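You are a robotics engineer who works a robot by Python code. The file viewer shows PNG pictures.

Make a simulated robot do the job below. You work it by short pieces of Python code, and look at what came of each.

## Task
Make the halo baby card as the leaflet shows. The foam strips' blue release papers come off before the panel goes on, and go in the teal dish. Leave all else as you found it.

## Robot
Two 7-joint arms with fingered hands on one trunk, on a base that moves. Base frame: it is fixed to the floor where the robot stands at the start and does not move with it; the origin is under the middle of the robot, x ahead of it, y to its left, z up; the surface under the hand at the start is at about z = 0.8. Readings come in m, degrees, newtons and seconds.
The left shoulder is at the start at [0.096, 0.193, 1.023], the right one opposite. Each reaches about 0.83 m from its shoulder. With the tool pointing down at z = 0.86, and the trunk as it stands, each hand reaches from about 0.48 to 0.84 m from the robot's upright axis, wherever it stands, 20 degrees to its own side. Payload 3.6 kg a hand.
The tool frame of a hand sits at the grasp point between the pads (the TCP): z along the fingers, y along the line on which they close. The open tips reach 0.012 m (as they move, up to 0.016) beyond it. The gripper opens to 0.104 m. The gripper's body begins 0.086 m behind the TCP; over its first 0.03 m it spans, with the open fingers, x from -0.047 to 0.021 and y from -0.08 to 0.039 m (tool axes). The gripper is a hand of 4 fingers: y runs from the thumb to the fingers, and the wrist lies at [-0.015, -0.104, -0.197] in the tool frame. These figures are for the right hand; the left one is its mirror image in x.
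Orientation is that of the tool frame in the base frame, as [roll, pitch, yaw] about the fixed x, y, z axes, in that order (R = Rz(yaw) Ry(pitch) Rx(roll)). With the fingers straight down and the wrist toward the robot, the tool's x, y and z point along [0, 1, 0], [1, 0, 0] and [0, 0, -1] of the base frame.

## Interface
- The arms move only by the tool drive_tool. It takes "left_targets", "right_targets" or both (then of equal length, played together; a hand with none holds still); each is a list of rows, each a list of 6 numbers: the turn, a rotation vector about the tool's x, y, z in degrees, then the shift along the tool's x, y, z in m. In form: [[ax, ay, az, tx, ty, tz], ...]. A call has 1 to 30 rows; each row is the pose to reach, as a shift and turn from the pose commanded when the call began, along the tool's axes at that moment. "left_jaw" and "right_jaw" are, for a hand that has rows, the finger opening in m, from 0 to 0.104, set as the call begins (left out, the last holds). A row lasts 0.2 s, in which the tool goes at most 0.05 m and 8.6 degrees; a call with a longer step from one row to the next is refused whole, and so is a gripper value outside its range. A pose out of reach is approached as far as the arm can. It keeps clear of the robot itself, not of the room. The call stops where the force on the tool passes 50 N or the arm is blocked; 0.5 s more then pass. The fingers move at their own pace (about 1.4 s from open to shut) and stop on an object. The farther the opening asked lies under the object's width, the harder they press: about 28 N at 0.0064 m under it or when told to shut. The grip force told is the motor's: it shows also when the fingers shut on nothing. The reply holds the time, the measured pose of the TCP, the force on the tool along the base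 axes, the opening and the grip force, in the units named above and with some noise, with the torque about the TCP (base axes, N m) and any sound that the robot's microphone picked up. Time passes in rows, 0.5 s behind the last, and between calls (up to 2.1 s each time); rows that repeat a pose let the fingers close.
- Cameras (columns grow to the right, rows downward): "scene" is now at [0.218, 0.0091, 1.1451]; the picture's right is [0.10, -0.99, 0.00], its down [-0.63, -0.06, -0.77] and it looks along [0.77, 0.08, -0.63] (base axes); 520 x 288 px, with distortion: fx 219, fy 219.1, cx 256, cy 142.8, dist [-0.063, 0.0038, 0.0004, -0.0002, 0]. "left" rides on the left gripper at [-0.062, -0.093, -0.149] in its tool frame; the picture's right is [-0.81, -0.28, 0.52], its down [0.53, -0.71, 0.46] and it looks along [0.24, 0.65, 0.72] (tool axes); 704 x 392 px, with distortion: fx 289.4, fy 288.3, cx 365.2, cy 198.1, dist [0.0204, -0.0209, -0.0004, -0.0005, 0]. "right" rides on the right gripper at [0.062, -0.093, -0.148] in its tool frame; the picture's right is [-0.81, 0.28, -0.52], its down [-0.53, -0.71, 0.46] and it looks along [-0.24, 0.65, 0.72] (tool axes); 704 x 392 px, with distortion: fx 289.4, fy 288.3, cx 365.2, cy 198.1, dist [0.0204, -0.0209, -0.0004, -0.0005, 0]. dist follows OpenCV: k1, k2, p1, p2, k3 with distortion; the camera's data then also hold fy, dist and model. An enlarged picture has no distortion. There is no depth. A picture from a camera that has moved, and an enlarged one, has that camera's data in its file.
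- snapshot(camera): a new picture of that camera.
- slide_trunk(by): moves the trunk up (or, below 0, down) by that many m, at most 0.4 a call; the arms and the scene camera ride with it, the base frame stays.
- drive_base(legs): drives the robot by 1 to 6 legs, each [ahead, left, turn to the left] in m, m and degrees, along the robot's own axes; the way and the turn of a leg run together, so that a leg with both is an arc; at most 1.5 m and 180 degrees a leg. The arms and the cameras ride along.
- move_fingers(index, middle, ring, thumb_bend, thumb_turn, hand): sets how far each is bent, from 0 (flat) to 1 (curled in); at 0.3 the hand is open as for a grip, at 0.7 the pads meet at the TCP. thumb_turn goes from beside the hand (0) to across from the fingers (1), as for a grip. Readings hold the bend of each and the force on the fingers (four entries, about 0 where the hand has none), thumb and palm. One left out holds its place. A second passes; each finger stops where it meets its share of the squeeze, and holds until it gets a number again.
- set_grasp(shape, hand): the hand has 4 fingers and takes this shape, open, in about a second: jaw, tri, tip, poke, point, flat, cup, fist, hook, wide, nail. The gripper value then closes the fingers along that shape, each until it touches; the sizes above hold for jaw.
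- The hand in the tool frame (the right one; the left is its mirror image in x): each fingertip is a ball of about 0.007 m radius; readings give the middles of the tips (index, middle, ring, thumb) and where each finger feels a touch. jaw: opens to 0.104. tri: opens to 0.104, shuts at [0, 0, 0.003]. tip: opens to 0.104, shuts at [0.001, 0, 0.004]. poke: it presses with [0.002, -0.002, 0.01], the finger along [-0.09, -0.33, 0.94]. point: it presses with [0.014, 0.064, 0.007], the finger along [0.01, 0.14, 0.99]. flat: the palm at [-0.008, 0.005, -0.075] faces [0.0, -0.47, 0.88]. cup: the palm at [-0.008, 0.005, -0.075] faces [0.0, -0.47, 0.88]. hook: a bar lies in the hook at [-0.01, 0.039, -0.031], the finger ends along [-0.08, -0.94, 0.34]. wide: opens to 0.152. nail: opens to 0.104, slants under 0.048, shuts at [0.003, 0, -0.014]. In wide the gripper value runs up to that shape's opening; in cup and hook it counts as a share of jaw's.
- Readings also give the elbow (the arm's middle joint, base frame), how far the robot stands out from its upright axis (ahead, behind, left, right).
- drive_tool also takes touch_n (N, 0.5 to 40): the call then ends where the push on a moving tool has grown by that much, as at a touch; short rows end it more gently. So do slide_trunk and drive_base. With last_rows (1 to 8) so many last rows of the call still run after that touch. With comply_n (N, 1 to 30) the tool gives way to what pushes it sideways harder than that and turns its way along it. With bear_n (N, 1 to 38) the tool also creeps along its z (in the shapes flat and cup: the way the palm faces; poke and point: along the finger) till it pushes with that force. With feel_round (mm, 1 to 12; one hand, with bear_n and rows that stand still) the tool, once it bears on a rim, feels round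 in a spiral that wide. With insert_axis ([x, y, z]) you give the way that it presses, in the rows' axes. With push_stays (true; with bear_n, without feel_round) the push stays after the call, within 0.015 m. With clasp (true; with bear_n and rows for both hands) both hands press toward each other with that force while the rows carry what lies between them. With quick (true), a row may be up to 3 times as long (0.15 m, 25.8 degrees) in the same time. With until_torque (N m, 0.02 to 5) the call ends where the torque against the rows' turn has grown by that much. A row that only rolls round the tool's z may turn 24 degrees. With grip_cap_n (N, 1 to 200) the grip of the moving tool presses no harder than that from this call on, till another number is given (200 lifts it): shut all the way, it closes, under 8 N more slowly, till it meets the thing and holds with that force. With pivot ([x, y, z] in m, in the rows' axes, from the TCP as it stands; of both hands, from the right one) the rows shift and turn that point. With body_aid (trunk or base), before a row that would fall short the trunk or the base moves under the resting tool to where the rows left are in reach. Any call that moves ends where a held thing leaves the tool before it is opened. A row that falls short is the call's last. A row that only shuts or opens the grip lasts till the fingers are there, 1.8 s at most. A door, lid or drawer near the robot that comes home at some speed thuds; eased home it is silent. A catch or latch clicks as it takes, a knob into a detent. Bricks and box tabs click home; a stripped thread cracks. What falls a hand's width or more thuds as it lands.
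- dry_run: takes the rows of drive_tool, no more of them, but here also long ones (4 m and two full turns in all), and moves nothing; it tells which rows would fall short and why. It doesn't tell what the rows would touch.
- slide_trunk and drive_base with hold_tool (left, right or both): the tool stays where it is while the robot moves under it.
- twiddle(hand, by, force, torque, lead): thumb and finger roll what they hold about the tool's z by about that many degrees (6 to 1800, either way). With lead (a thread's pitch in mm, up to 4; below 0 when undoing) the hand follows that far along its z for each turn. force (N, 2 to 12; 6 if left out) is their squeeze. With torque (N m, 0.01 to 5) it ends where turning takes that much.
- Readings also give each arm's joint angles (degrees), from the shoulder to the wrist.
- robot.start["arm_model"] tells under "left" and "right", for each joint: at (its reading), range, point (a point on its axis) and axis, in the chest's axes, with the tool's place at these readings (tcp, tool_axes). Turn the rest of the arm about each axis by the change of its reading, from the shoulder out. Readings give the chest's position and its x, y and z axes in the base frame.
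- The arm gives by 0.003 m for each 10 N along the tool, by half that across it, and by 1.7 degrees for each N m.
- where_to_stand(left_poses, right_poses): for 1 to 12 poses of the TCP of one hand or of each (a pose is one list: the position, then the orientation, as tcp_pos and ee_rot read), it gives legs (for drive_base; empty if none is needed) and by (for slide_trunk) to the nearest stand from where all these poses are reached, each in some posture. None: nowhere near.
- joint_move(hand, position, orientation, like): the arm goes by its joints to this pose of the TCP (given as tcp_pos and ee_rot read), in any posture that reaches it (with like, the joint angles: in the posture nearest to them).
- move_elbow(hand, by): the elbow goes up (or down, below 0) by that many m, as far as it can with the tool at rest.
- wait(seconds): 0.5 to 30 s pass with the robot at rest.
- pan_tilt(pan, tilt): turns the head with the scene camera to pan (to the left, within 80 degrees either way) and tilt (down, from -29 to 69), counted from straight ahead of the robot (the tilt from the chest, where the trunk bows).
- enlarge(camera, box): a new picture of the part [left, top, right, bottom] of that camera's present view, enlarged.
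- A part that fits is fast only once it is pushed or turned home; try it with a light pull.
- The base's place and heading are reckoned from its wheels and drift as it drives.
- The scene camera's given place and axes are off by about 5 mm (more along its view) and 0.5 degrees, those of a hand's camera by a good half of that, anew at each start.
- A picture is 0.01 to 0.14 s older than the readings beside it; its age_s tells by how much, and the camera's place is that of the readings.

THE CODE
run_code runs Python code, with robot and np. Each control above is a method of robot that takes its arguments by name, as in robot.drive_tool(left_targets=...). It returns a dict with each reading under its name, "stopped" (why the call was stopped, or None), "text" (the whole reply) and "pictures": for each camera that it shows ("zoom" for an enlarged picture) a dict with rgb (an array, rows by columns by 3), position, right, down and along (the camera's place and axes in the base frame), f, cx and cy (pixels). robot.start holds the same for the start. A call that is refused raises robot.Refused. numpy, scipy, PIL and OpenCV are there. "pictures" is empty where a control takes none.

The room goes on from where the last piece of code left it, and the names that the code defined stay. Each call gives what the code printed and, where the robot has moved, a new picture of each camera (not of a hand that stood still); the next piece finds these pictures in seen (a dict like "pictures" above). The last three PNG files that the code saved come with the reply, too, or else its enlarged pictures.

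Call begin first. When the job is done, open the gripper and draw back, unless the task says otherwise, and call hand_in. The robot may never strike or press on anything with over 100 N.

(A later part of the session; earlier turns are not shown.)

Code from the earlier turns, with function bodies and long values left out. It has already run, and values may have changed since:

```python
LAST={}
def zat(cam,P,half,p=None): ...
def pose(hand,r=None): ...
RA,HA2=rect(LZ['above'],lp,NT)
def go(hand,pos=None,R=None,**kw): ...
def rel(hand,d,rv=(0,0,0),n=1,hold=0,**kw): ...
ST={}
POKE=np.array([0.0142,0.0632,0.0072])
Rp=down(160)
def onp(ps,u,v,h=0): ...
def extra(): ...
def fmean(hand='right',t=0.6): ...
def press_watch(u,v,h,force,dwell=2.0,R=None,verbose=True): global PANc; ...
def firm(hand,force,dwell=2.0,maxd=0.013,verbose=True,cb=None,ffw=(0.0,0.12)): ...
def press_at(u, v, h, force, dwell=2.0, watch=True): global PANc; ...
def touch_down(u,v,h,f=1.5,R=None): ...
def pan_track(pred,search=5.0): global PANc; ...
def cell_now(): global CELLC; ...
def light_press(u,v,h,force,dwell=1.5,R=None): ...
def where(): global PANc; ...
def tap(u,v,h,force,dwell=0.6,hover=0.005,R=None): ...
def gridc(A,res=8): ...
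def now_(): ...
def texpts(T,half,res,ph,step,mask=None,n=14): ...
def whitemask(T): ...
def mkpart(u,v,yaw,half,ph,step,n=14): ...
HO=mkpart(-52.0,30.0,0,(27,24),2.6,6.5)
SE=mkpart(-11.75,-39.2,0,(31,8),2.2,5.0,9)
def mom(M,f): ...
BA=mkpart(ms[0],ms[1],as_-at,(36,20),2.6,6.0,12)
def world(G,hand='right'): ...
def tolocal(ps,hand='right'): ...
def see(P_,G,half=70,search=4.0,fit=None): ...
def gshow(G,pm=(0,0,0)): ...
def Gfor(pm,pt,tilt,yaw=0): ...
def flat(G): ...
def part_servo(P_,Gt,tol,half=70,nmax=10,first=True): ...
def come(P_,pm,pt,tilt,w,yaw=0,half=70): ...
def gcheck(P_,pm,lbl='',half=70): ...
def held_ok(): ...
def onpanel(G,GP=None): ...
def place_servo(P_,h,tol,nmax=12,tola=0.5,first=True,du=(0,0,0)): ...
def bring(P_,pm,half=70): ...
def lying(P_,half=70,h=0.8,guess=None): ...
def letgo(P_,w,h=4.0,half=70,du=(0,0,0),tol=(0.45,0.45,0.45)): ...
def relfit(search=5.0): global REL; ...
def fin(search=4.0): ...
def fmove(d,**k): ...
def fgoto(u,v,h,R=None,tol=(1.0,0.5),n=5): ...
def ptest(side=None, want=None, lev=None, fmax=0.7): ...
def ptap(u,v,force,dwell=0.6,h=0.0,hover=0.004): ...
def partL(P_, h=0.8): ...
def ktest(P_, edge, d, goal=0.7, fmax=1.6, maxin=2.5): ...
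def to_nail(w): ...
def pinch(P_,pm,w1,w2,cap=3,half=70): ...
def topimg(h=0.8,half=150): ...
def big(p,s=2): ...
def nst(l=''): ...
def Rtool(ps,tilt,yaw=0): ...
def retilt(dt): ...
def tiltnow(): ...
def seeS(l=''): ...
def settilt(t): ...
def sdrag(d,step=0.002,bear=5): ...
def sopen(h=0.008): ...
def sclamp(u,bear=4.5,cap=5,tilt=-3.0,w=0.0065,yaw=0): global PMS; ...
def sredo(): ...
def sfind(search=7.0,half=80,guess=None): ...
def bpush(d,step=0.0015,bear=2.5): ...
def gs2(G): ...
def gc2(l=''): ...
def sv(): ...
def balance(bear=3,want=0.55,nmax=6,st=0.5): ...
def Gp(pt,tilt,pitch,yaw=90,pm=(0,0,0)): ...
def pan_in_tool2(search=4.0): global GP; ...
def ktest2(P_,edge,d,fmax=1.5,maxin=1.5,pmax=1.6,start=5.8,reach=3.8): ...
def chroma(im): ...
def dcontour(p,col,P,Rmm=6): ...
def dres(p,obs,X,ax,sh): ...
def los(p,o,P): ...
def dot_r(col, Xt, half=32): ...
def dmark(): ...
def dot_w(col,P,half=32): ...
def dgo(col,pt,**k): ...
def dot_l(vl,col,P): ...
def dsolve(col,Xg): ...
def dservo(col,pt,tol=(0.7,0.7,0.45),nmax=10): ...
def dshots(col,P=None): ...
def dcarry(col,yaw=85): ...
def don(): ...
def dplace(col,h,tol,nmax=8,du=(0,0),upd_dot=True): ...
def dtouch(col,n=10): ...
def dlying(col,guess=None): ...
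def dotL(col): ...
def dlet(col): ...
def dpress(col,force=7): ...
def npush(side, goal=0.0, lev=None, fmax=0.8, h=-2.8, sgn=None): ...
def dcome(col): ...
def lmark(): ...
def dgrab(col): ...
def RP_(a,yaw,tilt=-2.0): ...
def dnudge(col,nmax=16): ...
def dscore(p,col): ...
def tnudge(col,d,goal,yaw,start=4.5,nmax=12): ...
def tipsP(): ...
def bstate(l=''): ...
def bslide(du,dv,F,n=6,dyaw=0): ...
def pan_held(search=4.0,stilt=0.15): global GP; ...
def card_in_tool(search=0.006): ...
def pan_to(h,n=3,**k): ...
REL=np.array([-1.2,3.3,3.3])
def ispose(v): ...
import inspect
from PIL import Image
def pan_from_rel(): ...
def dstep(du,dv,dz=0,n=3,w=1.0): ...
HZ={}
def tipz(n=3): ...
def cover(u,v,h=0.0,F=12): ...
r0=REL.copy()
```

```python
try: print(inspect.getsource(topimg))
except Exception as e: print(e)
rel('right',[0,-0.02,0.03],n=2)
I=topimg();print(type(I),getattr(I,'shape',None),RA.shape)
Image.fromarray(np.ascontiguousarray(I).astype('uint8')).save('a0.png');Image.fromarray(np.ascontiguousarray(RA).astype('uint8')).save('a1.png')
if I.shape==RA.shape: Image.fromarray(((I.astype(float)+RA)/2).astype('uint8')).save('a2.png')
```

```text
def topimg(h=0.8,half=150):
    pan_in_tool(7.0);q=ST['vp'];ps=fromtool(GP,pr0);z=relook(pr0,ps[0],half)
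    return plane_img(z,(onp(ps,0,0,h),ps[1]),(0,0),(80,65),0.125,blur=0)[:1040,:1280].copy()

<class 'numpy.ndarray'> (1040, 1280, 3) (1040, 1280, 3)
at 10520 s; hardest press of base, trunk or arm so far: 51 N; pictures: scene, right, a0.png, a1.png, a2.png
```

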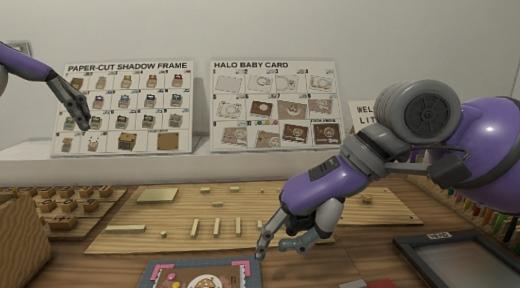

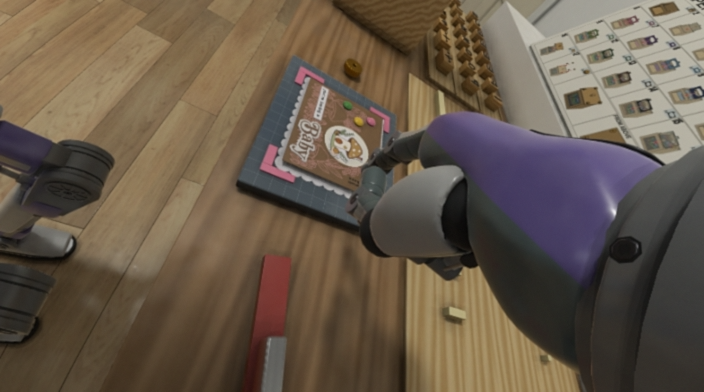

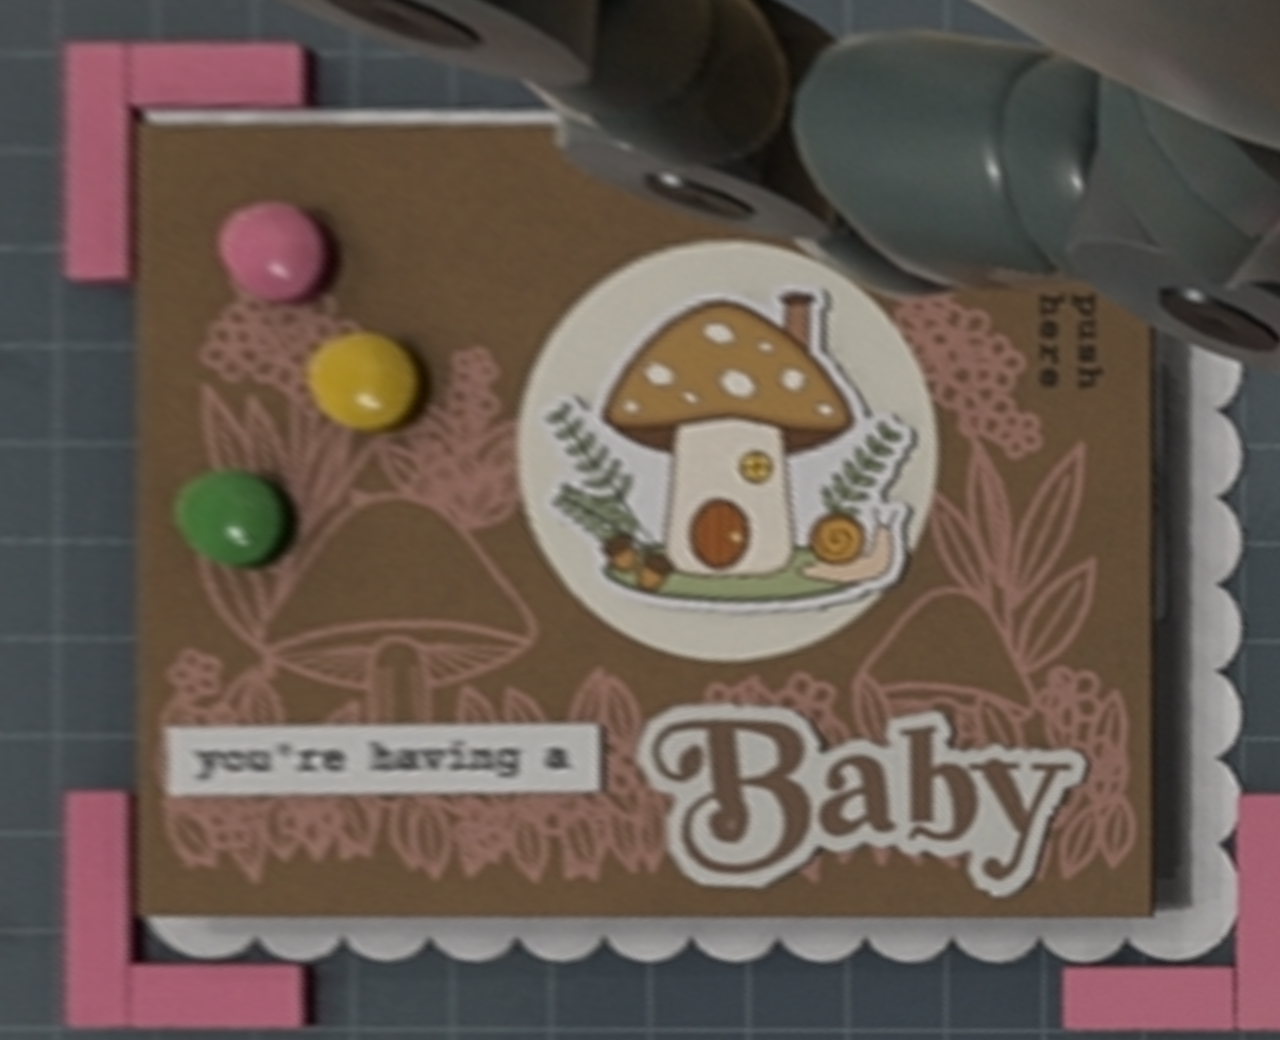

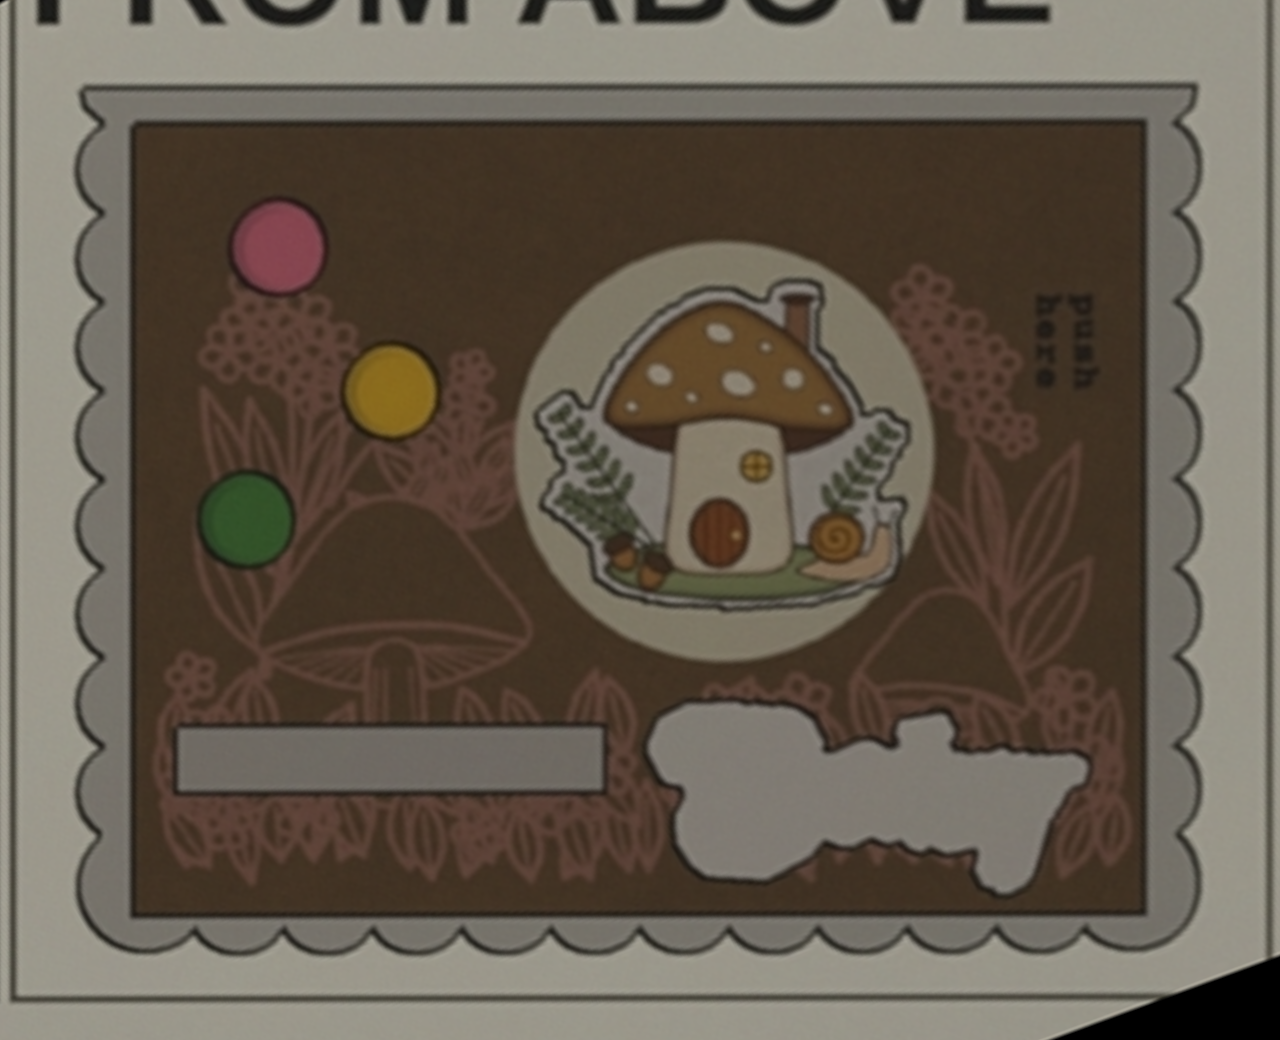

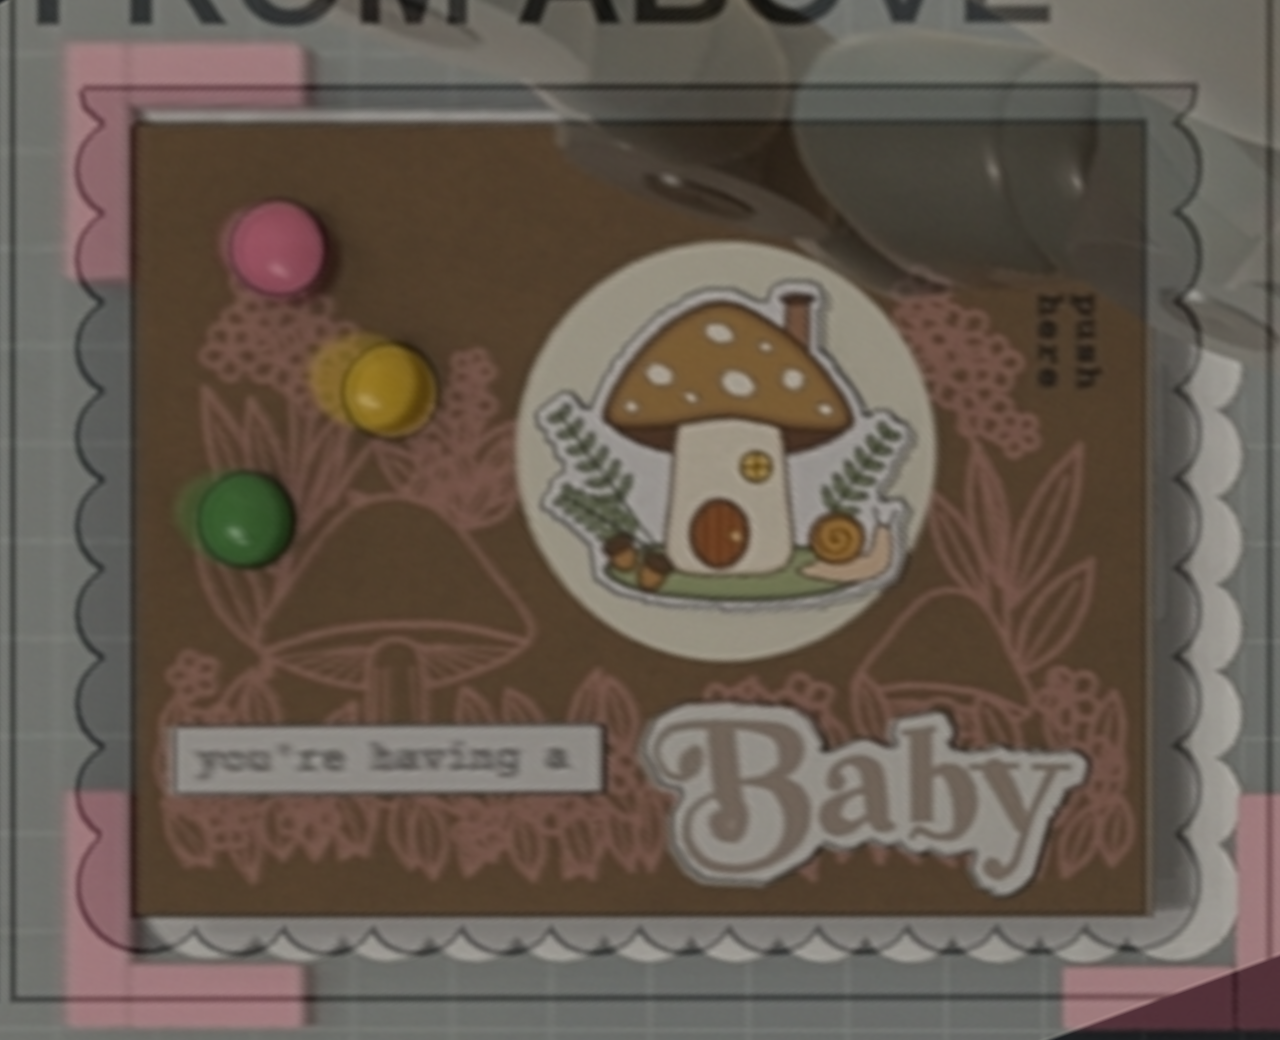

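```python
pan_from_rel()
go('right',onp(ST['panw'],-57,-14,22)-Rp@POKE,Rp,step=0.025)
t=fgoto(-57.5,-15,2.0,tol=(0.6,0.6));print(t)
def touchuv():
    c,Rq=pose('right');tp=LAST['right_touch'];a=ST['panw']
    tip=c+Rq@np.array(LAST['right_fingertips'][0]);return (a[1].T@(tip-a[0])*1000).round(1)
dep=0
def deeper(s,side=0.0,w=0.8):
    global dep
    dep+=s;rel('right',[0,side*0.001,-s/1000],n=max(2,int(abs(s)/1.5)));f=fmean('right',w);print('d',dep,'F',f.round(1),'tip',touchuv(),*extra());return f
deeper(6,-0.4);deeper(5,-0.4);deeper(5,-0.4)
relfit();print(REL)
```

```text
right t=10523.7 pos=[0.3663, 0.0159, 0.8462] rot=[180.0, 0.3, 159.5] F=[0.5, 1.0, -0.1] w=0.0961 gf=0.0 ff=[0.1, 0.0, 0.1, 0.1, 0.0, 0.0]
   err [ 0.0005 -0.0012  0.0038]
[-57.5642 -14.419    1.4585]
d 6 F [-0.2 -0.2  5.5] tip [-56.1 -14.    5.2]
d 11 F [-0.4 -1.7 11.9] tip [-56.9 -12.8   6.6]
d 16 F [-0.8 -1.8 17.2] tip [-57.4 -14.5   5.3]
[-0.4926 -0.1884 -0.6393]
at 10542 s; hardest press of base, trunk or arm so far: 51 N; pictures: scene, right, 21191_zoom.png, 21193_zoom.png, 21200_zoom.png
```

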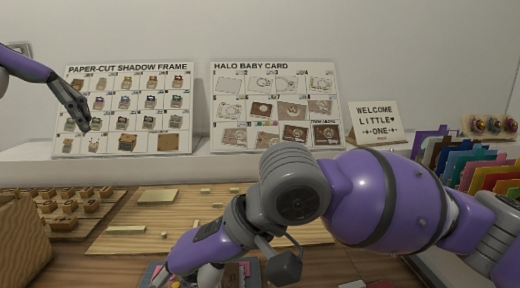

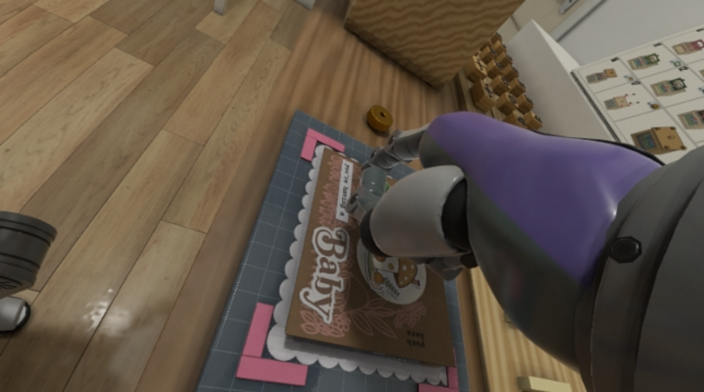

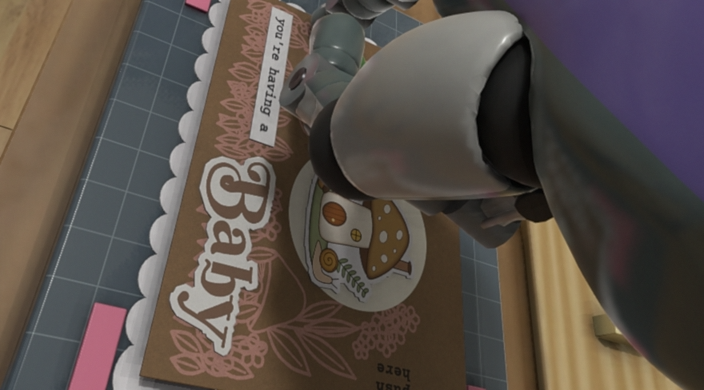

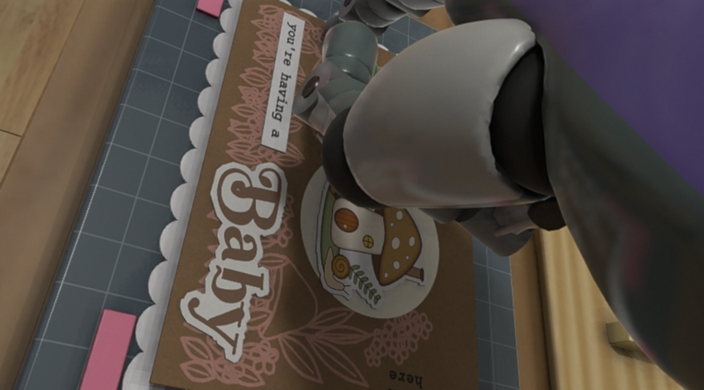

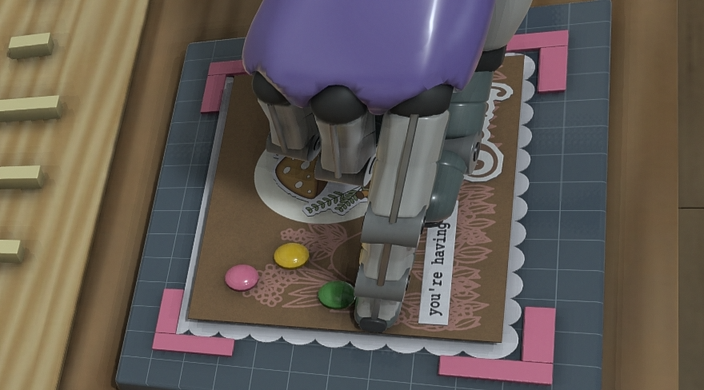

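```python
a=ST['cardw']
def corners(tag):
    ims=[]
    for (u,v) in [(60,47),(60,-47),(-60,47),(-60,-47)]:
        p=zat('left',onp(a,u,v,3),18);ims.append(p['rgb'])
    I=np.vstack([np.hstack(ims[:2]),np.hstack(ims[2:])]);Image.fromarray(I).save(tag);return I
Ia=corners('a0.png')
deeper(5,-0.4);deeper(4,-0.3,w=3.0)
Ib=corners('a1.png')
deeper(-8,0.6,w=0.5);deeper(-8,0.6,w=0.5);deeper(-9,0.3,w=0.5);fmove([0,0,8],n=2)
Ic=corners('a2.png');relfit();print(REL)
```

```text
d 21 F [-0.8 -0.3 23.4] tip [-56.4 -13.6   4.6]
d 25 F [-1.  -0.7 28.6] tip [-57.  -14.8   6.4]
d 17 F [ 0.4  2.8 21.3] tip [-57.  -13.7   5.2]
d 9 F [0.5 2.4 9.9] tip [-55.8 -15.    7.9]
d 0 F [-0.1 -0.2  1.9] tip [-54.  -15.1   6.9]
[-0.9144  0.8534  0.4476]
at 10574 s; hardest press of base, trunk or arm so far: 51 N; pictures: scene, right, a0.png, a1.png, a2.png
```

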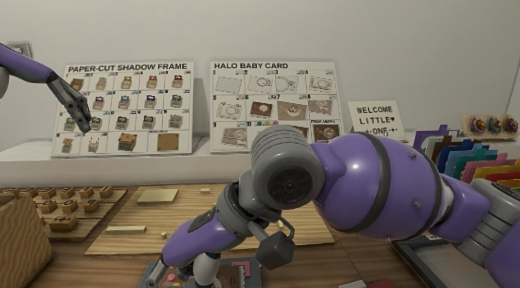

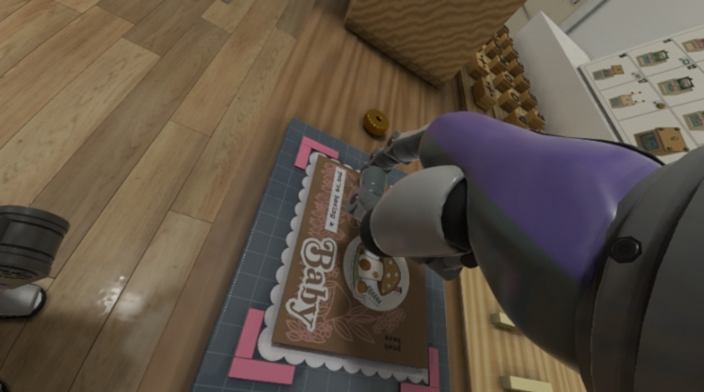

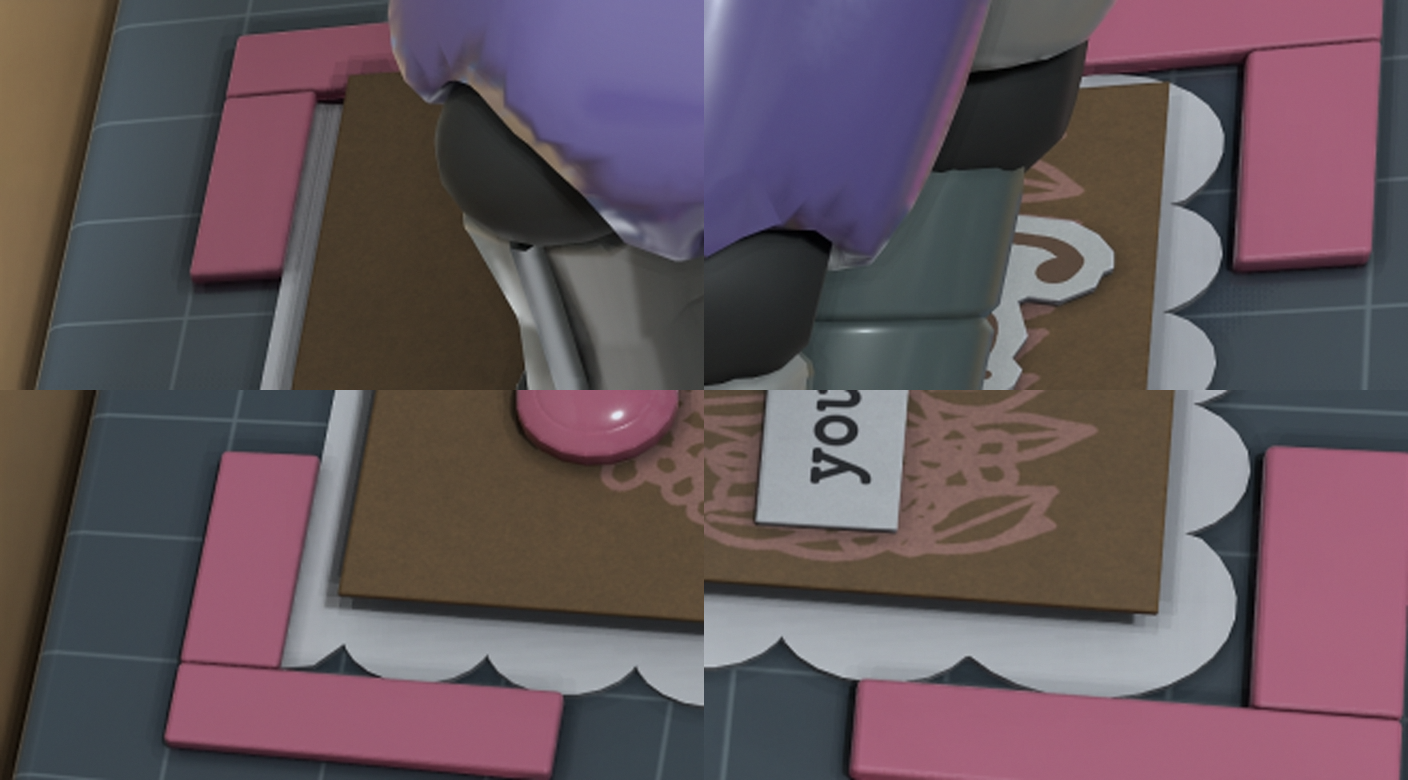

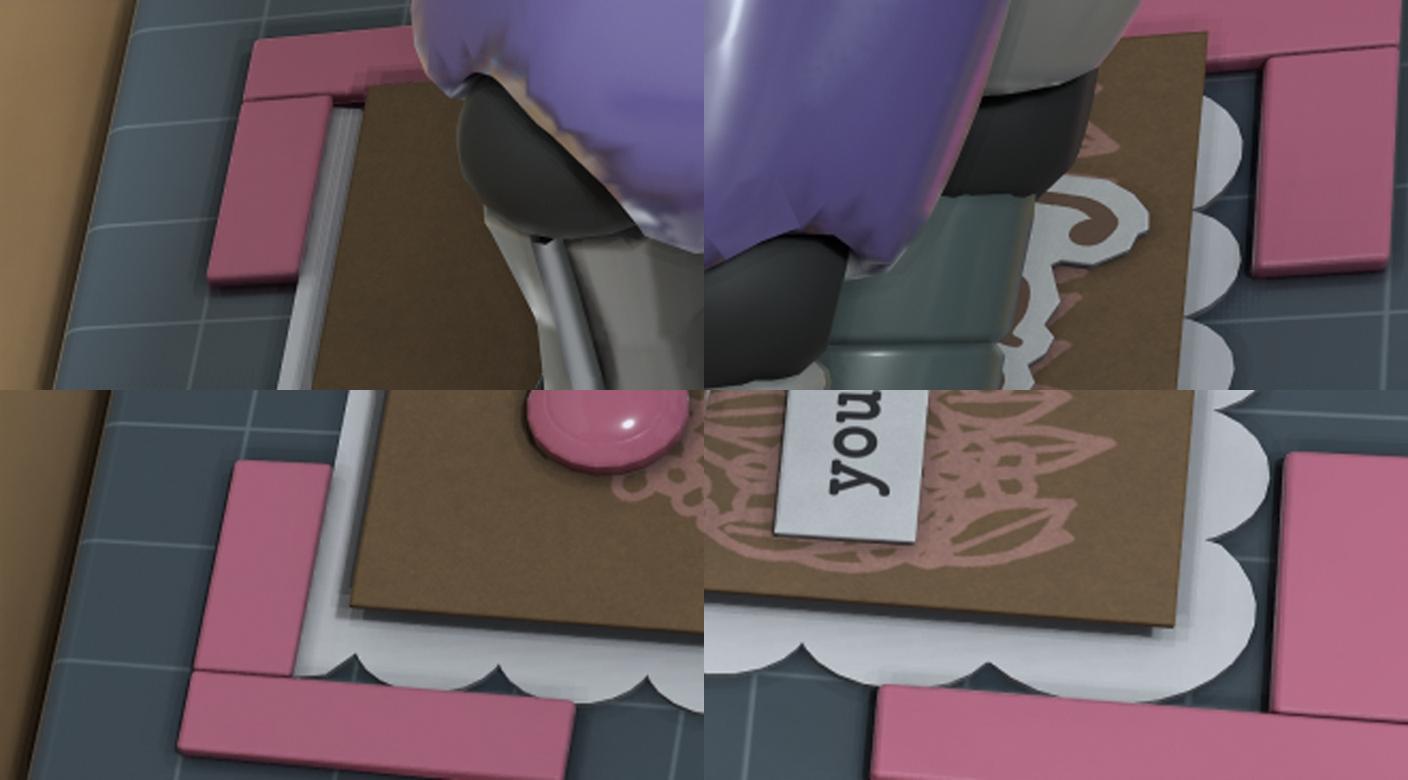

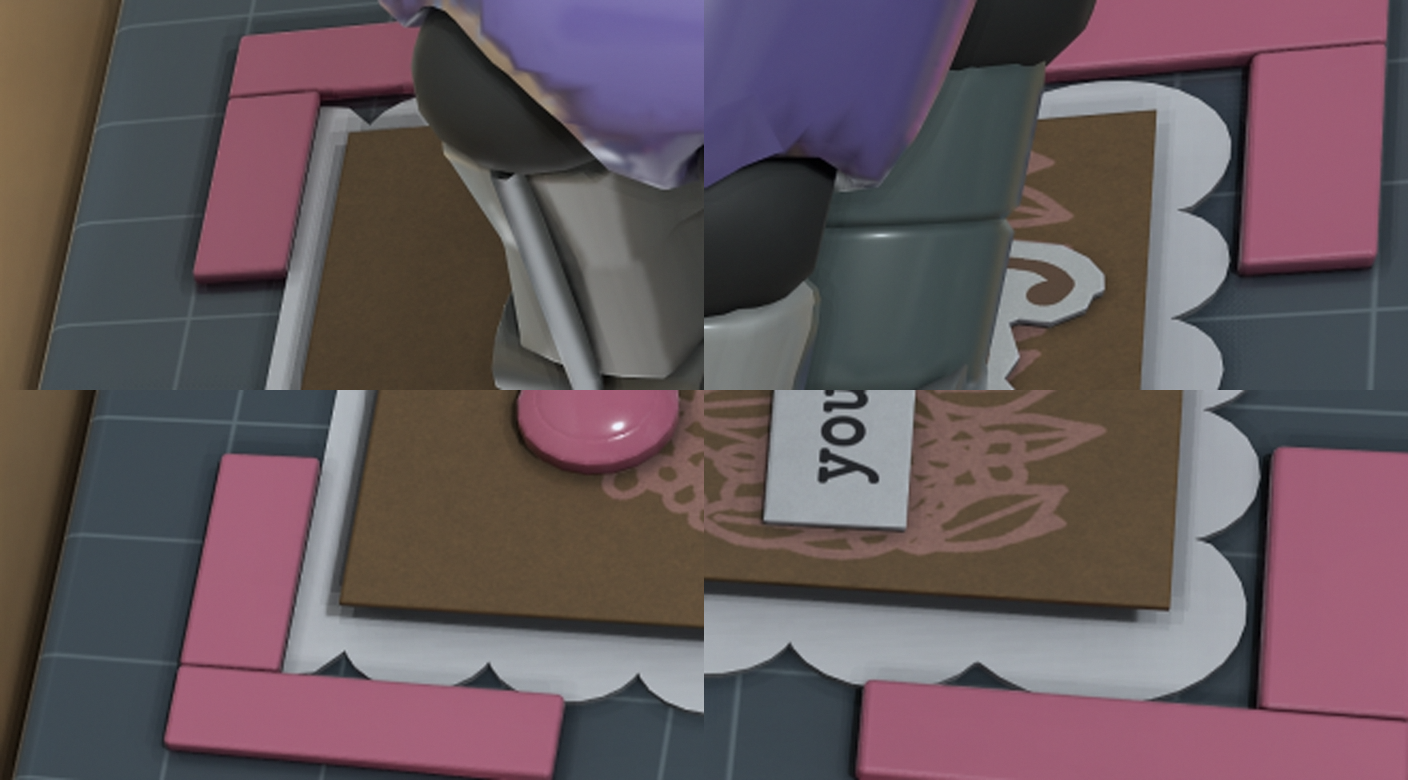

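```python
def cover2(u,v,F=24,w=2.0):
    a=ST['panw']
    go('right',onp(a,u,v,12)-Rp@POKE,Rp,step=0.025)
    fmove([0,0,-10],n=2);fmove([0,0,-6],n=4);d=0;f=fmean('right',0.5)
    for k in range(5):
        if f[2]>0.88*F: break
        s=min(10,(F-f[2])*0.8);d+=s;rel('right',[f[0]*0.0002,f[1]*0.0002-0.00008*s,-s/1000],n=max(2,int(s/2)));f=fmean('right',0.5)
    f=fmean('right',w);x=extra()
    try: relfit();r1=REL.round(2)
    except Exception as e: r1=str(e)
    rel('right',[0,0.00006*d,d/1000],n=6);fmove([0,0,5],n=3);fmove([0,0,11],n=1)
    print((u,v),'F',f.round(1),'REL',r1,*x)
fmove([0,0,8],n=1);pan_from_rel()
cover2(-34,-12);cover2(-18,-19);cover2(-18,30)
relfit();print(REL);now_()
```

```text
(-34, -12) F [-0.4 -1.4 24.1] REL [-1.7   0.89  0.46]
(-18, -19) F [-1.2  0.5 22.2] REL [-1.85  1.02  0.43]
(-18, 30) F [-0.4  1.  22.6] REL [-1.92  1.12  0.3 ]
[-1.4467  0.8807  0.1211]
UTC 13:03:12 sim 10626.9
at 10628 s; hardest press of base, trunk or arm so far: 51 N; pictures: scene, right, 21262_zoom.png, 21275_zoom.png, 21279_zoom.png
```

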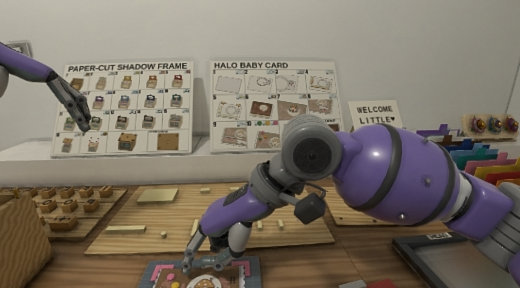

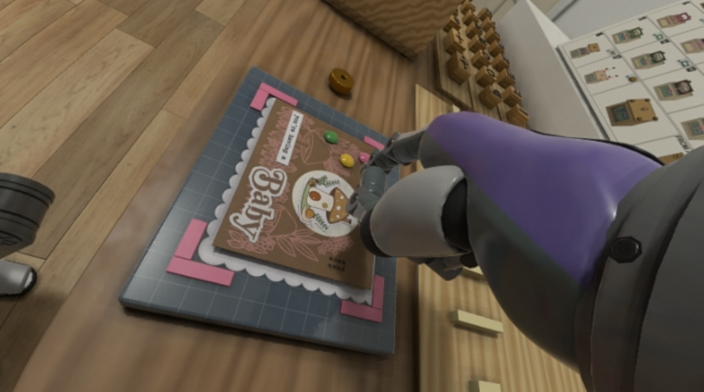

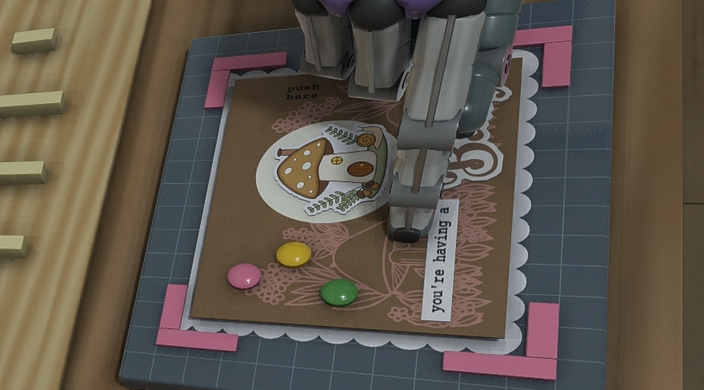

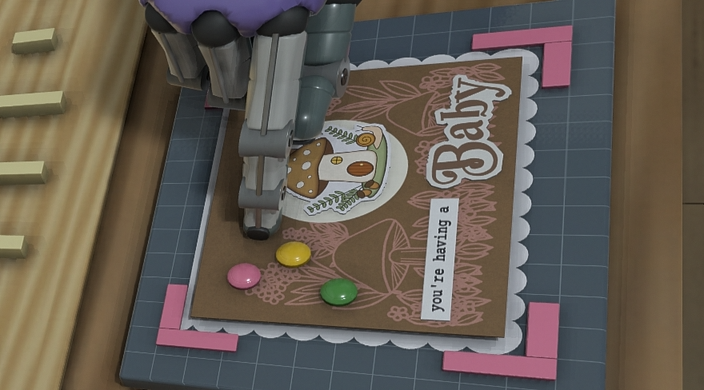

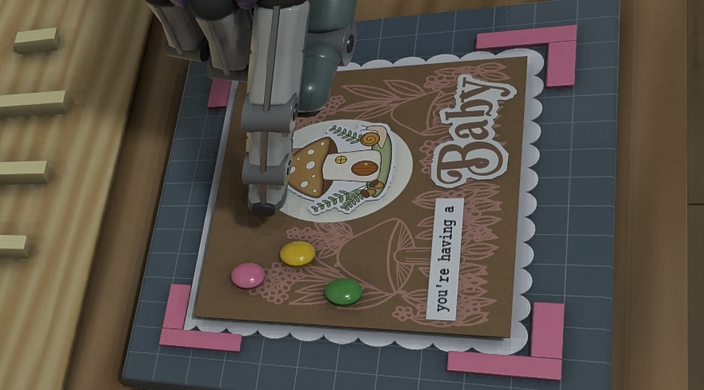

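```python
pan_from_rel()
cover2(37,32);cover2(26,-17)
relfit();print(REL);pan_from_rel();r0=REL.copy()
print(npush(0,goal=-0.1,lev=0,h=-2.3,smax=0.4));print(r0,'->',REL);now_()
```

```text
right t=10630.7 pos=[0.3997, -0.0789, 0.8335] rot=[179.9, 0.2, 160.2] F=[0.0, 0.7, -0.3] w=0.0 gf=0.0 ff=[0.0, 0.0, 0.1, 0.0, 0.0, 0.0]
   err [-0.0005  0.0025 -0.0017]
(37, 32) F [-1.2 -0.2 21.9] REL [-1.72  1.    0.07]
(26, -17) F [-2.4 -1.8 23.2] REL [-2.39  1.45  0.15]
[-2.2717  1.356   0.1083]
right t=10666.2 pos=[0.38, 0.0333, 0.8506] rot=[-179.8, 0.0, 160.2] F=[0.3, -0.1, 0.3] w=0.0963 gf=0.0 ff=[0.0, 0.0, 0.0, 0.0, 0.0, 0.0]
   err [-0.0029 -0.0001  0.0024]
push: False force 0.2 finger [-68.7  -1.3  -2. ] lev 0
[-0.36  1.38  0.41]
False
[-2.2717  1.356   0.1083] -> [-0.3591  1.3793  0.4077]
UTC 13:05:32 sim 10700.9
at 10702 s; hardest press of base, trunk or arm so far: 51 N; pictures: scene, right, 21339_zoom.png, 21341_zoom.png, 21344_zoom.png
```

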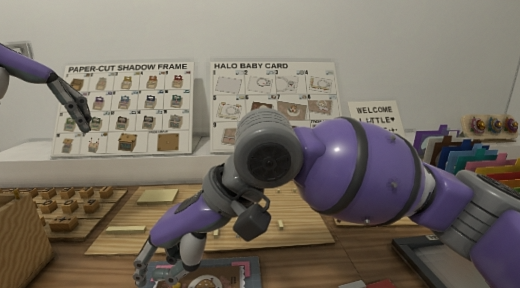

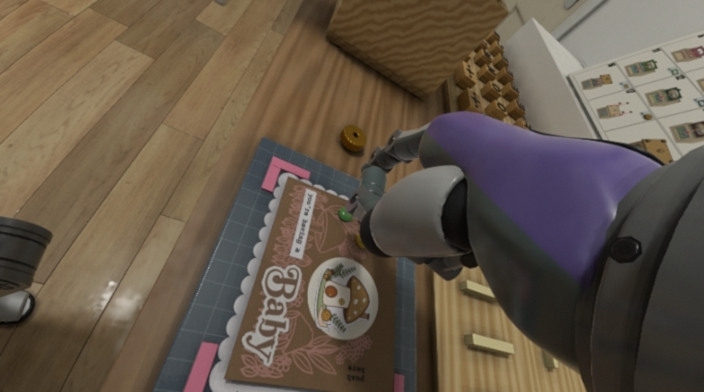

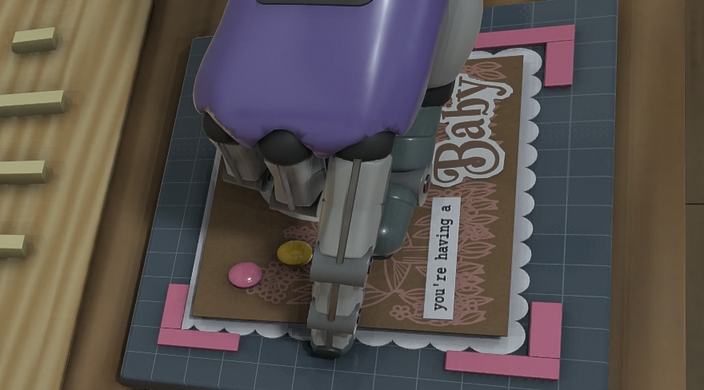

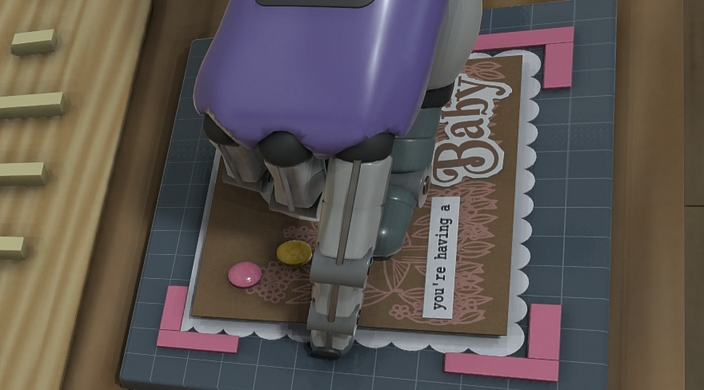

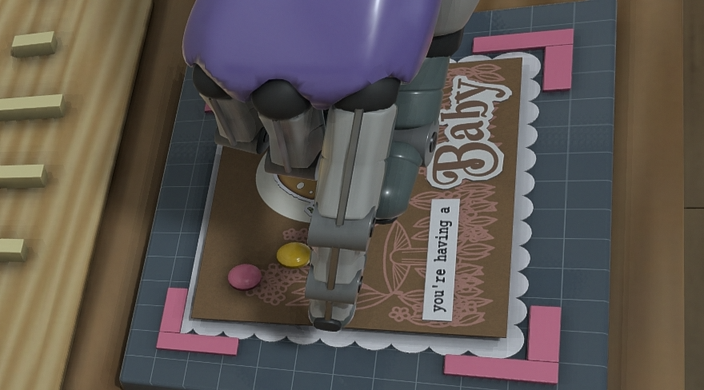

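```python
pan_from_rel()
go('right',onp(ST['panw'],-20,25,30)-Rp@POKE,Rp,step=0.025);rel('right',[0.0,-0.05,0.0],n=2)
relfit();g0=dotL('green');r0=REL.copy();print(g0,r0)
go('right',onp(ST['panw'],-62.5,0,25)-Rp@POKE,Rp,step=0.025)
t=fgoto(-62.5,-0.4,1.0,tol=(0.7,0.4));print(t)
relfit();r1=REL.copy();print(r1)
for k in range(8):
    fmove([0.6,0,0],n=1,hold=1);relfit();print(k,REL.round(2),np.round(LAST['right_force'],1))
    if REL[0]-r1[0]>0.55: break
fmove([-2,0,1],n=1);fmove([0,0,25],n=2);rel('right',[0.02,-0.09,0.0],n=3)
relfit();print(REL,dotL('green'))
```

```text
[-49.3399  -0.3293] [-0.3503  1.3519  0.4412]
[-62.4078   0.2884   0.9426]
[-0.3823  1.3629  0.4437]
0 [-0.45  1.38  0.47] [-0.5 -1.1  1.2]
1 [-0.27  1.48  0.31] [ 0.6 -0.2  1.4]
2 [-0.31  1.5   0.34] [ 0.1 -1.5  1. ]
3 [-0.2   1.5   0.36] [0.3 0.  0.3]
4 [-0.03  1.52  0.28] [-0.6  0.4  1. ]
5 [0.78 1.52 0.34] [ 0.  -0.3  0.6]
[0.8512 1.2521 0.5891] [-49.2642  -0.384 ]
at 10739 s; hardest press of base, trunk or arm so far: 51 N; pictures: scene, right, 21376_zoom.png, 21377_zoom.png, 21378_zoom.png
```

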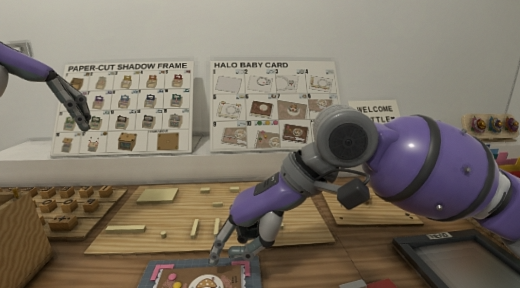

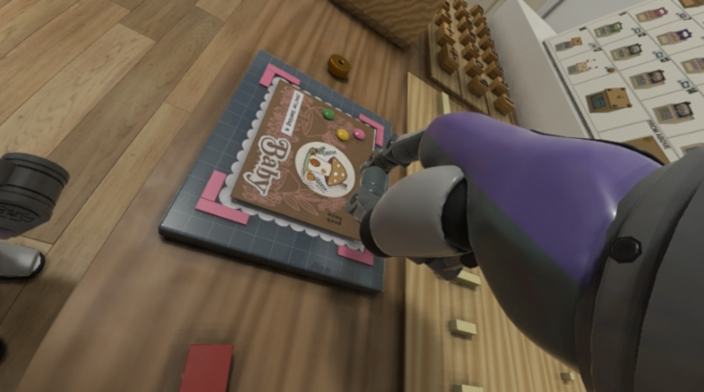

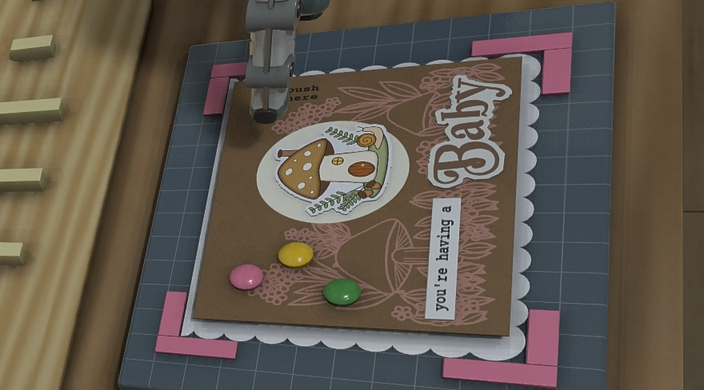

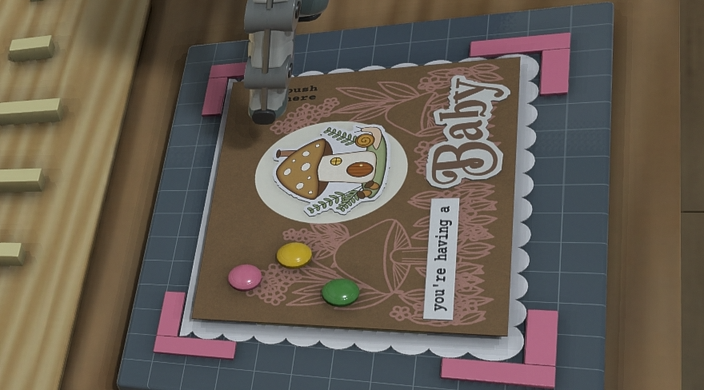

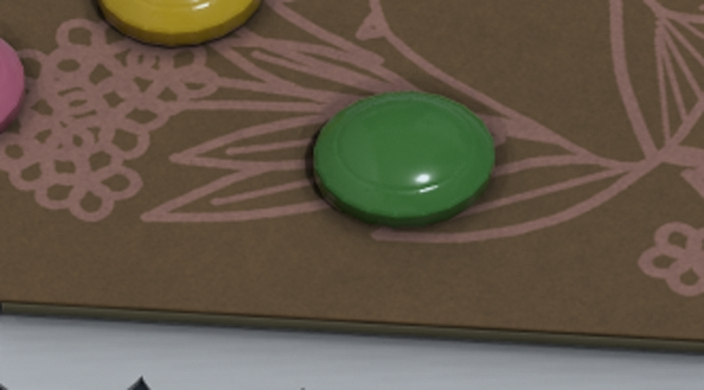

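```python
print(partL(HO),partL(BA),partL(SE));now_()
```

```text
[10.6509  8.3812 -0.0285] [ 23.8203 -34.4931   0.6605] [-31.8011 -30.06     0.3806]
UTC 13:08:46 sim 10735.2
at 10744 s; hardest press of base, trunk or arm so far: 51 N; pictures: 21380_zoom.png, 21381_zoom.png, 21382_zoom.png
```

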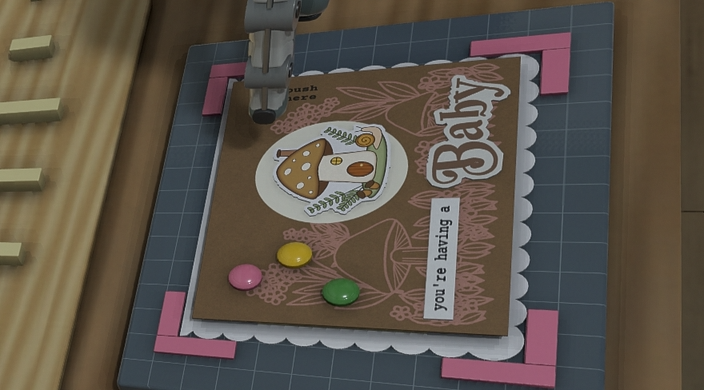

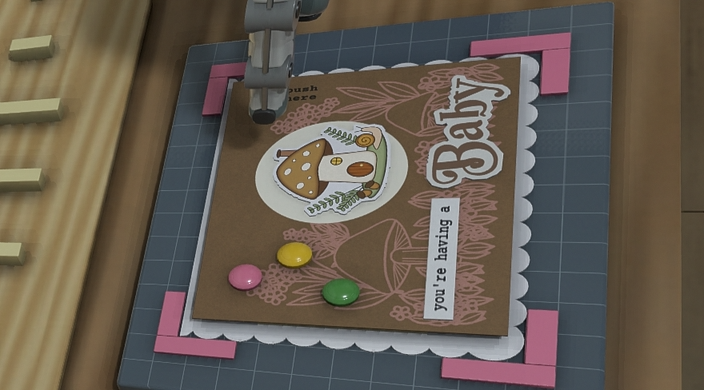

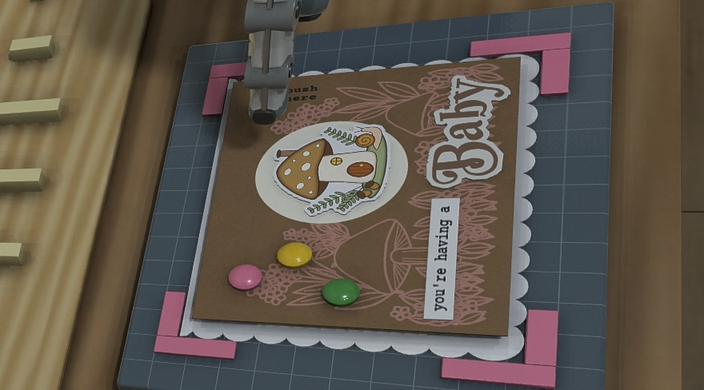

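```python
pan_from_rel()
print(npush(1,goal=0.1,lev=14,h=-2.3,smax=0.4));print(REL)
pan_from_rel()
print(npush(0,goal=0.35,lev=3,h=-2.3,smax=0.3));print(REL);now_()
```

```text
push: False force 0.0 finger [15.3 54.  -3.4] lev 14
[0.91 0.08 0.01]
False
[0.909  0.0787 0.008 ]
push: False force 0.1 finger [71.4 -3.  -2.3] lev 3
[0.19 0.12 0.01]
False
[0.1858 0.1214 0.0057]
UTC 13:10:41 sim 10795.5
at 10796 s; hardest press of base, trunk or arm so far: 51 N; pictures: scene, right, 21425_zoom.png, 21427_zoom.png, 21430_zoom.png
```

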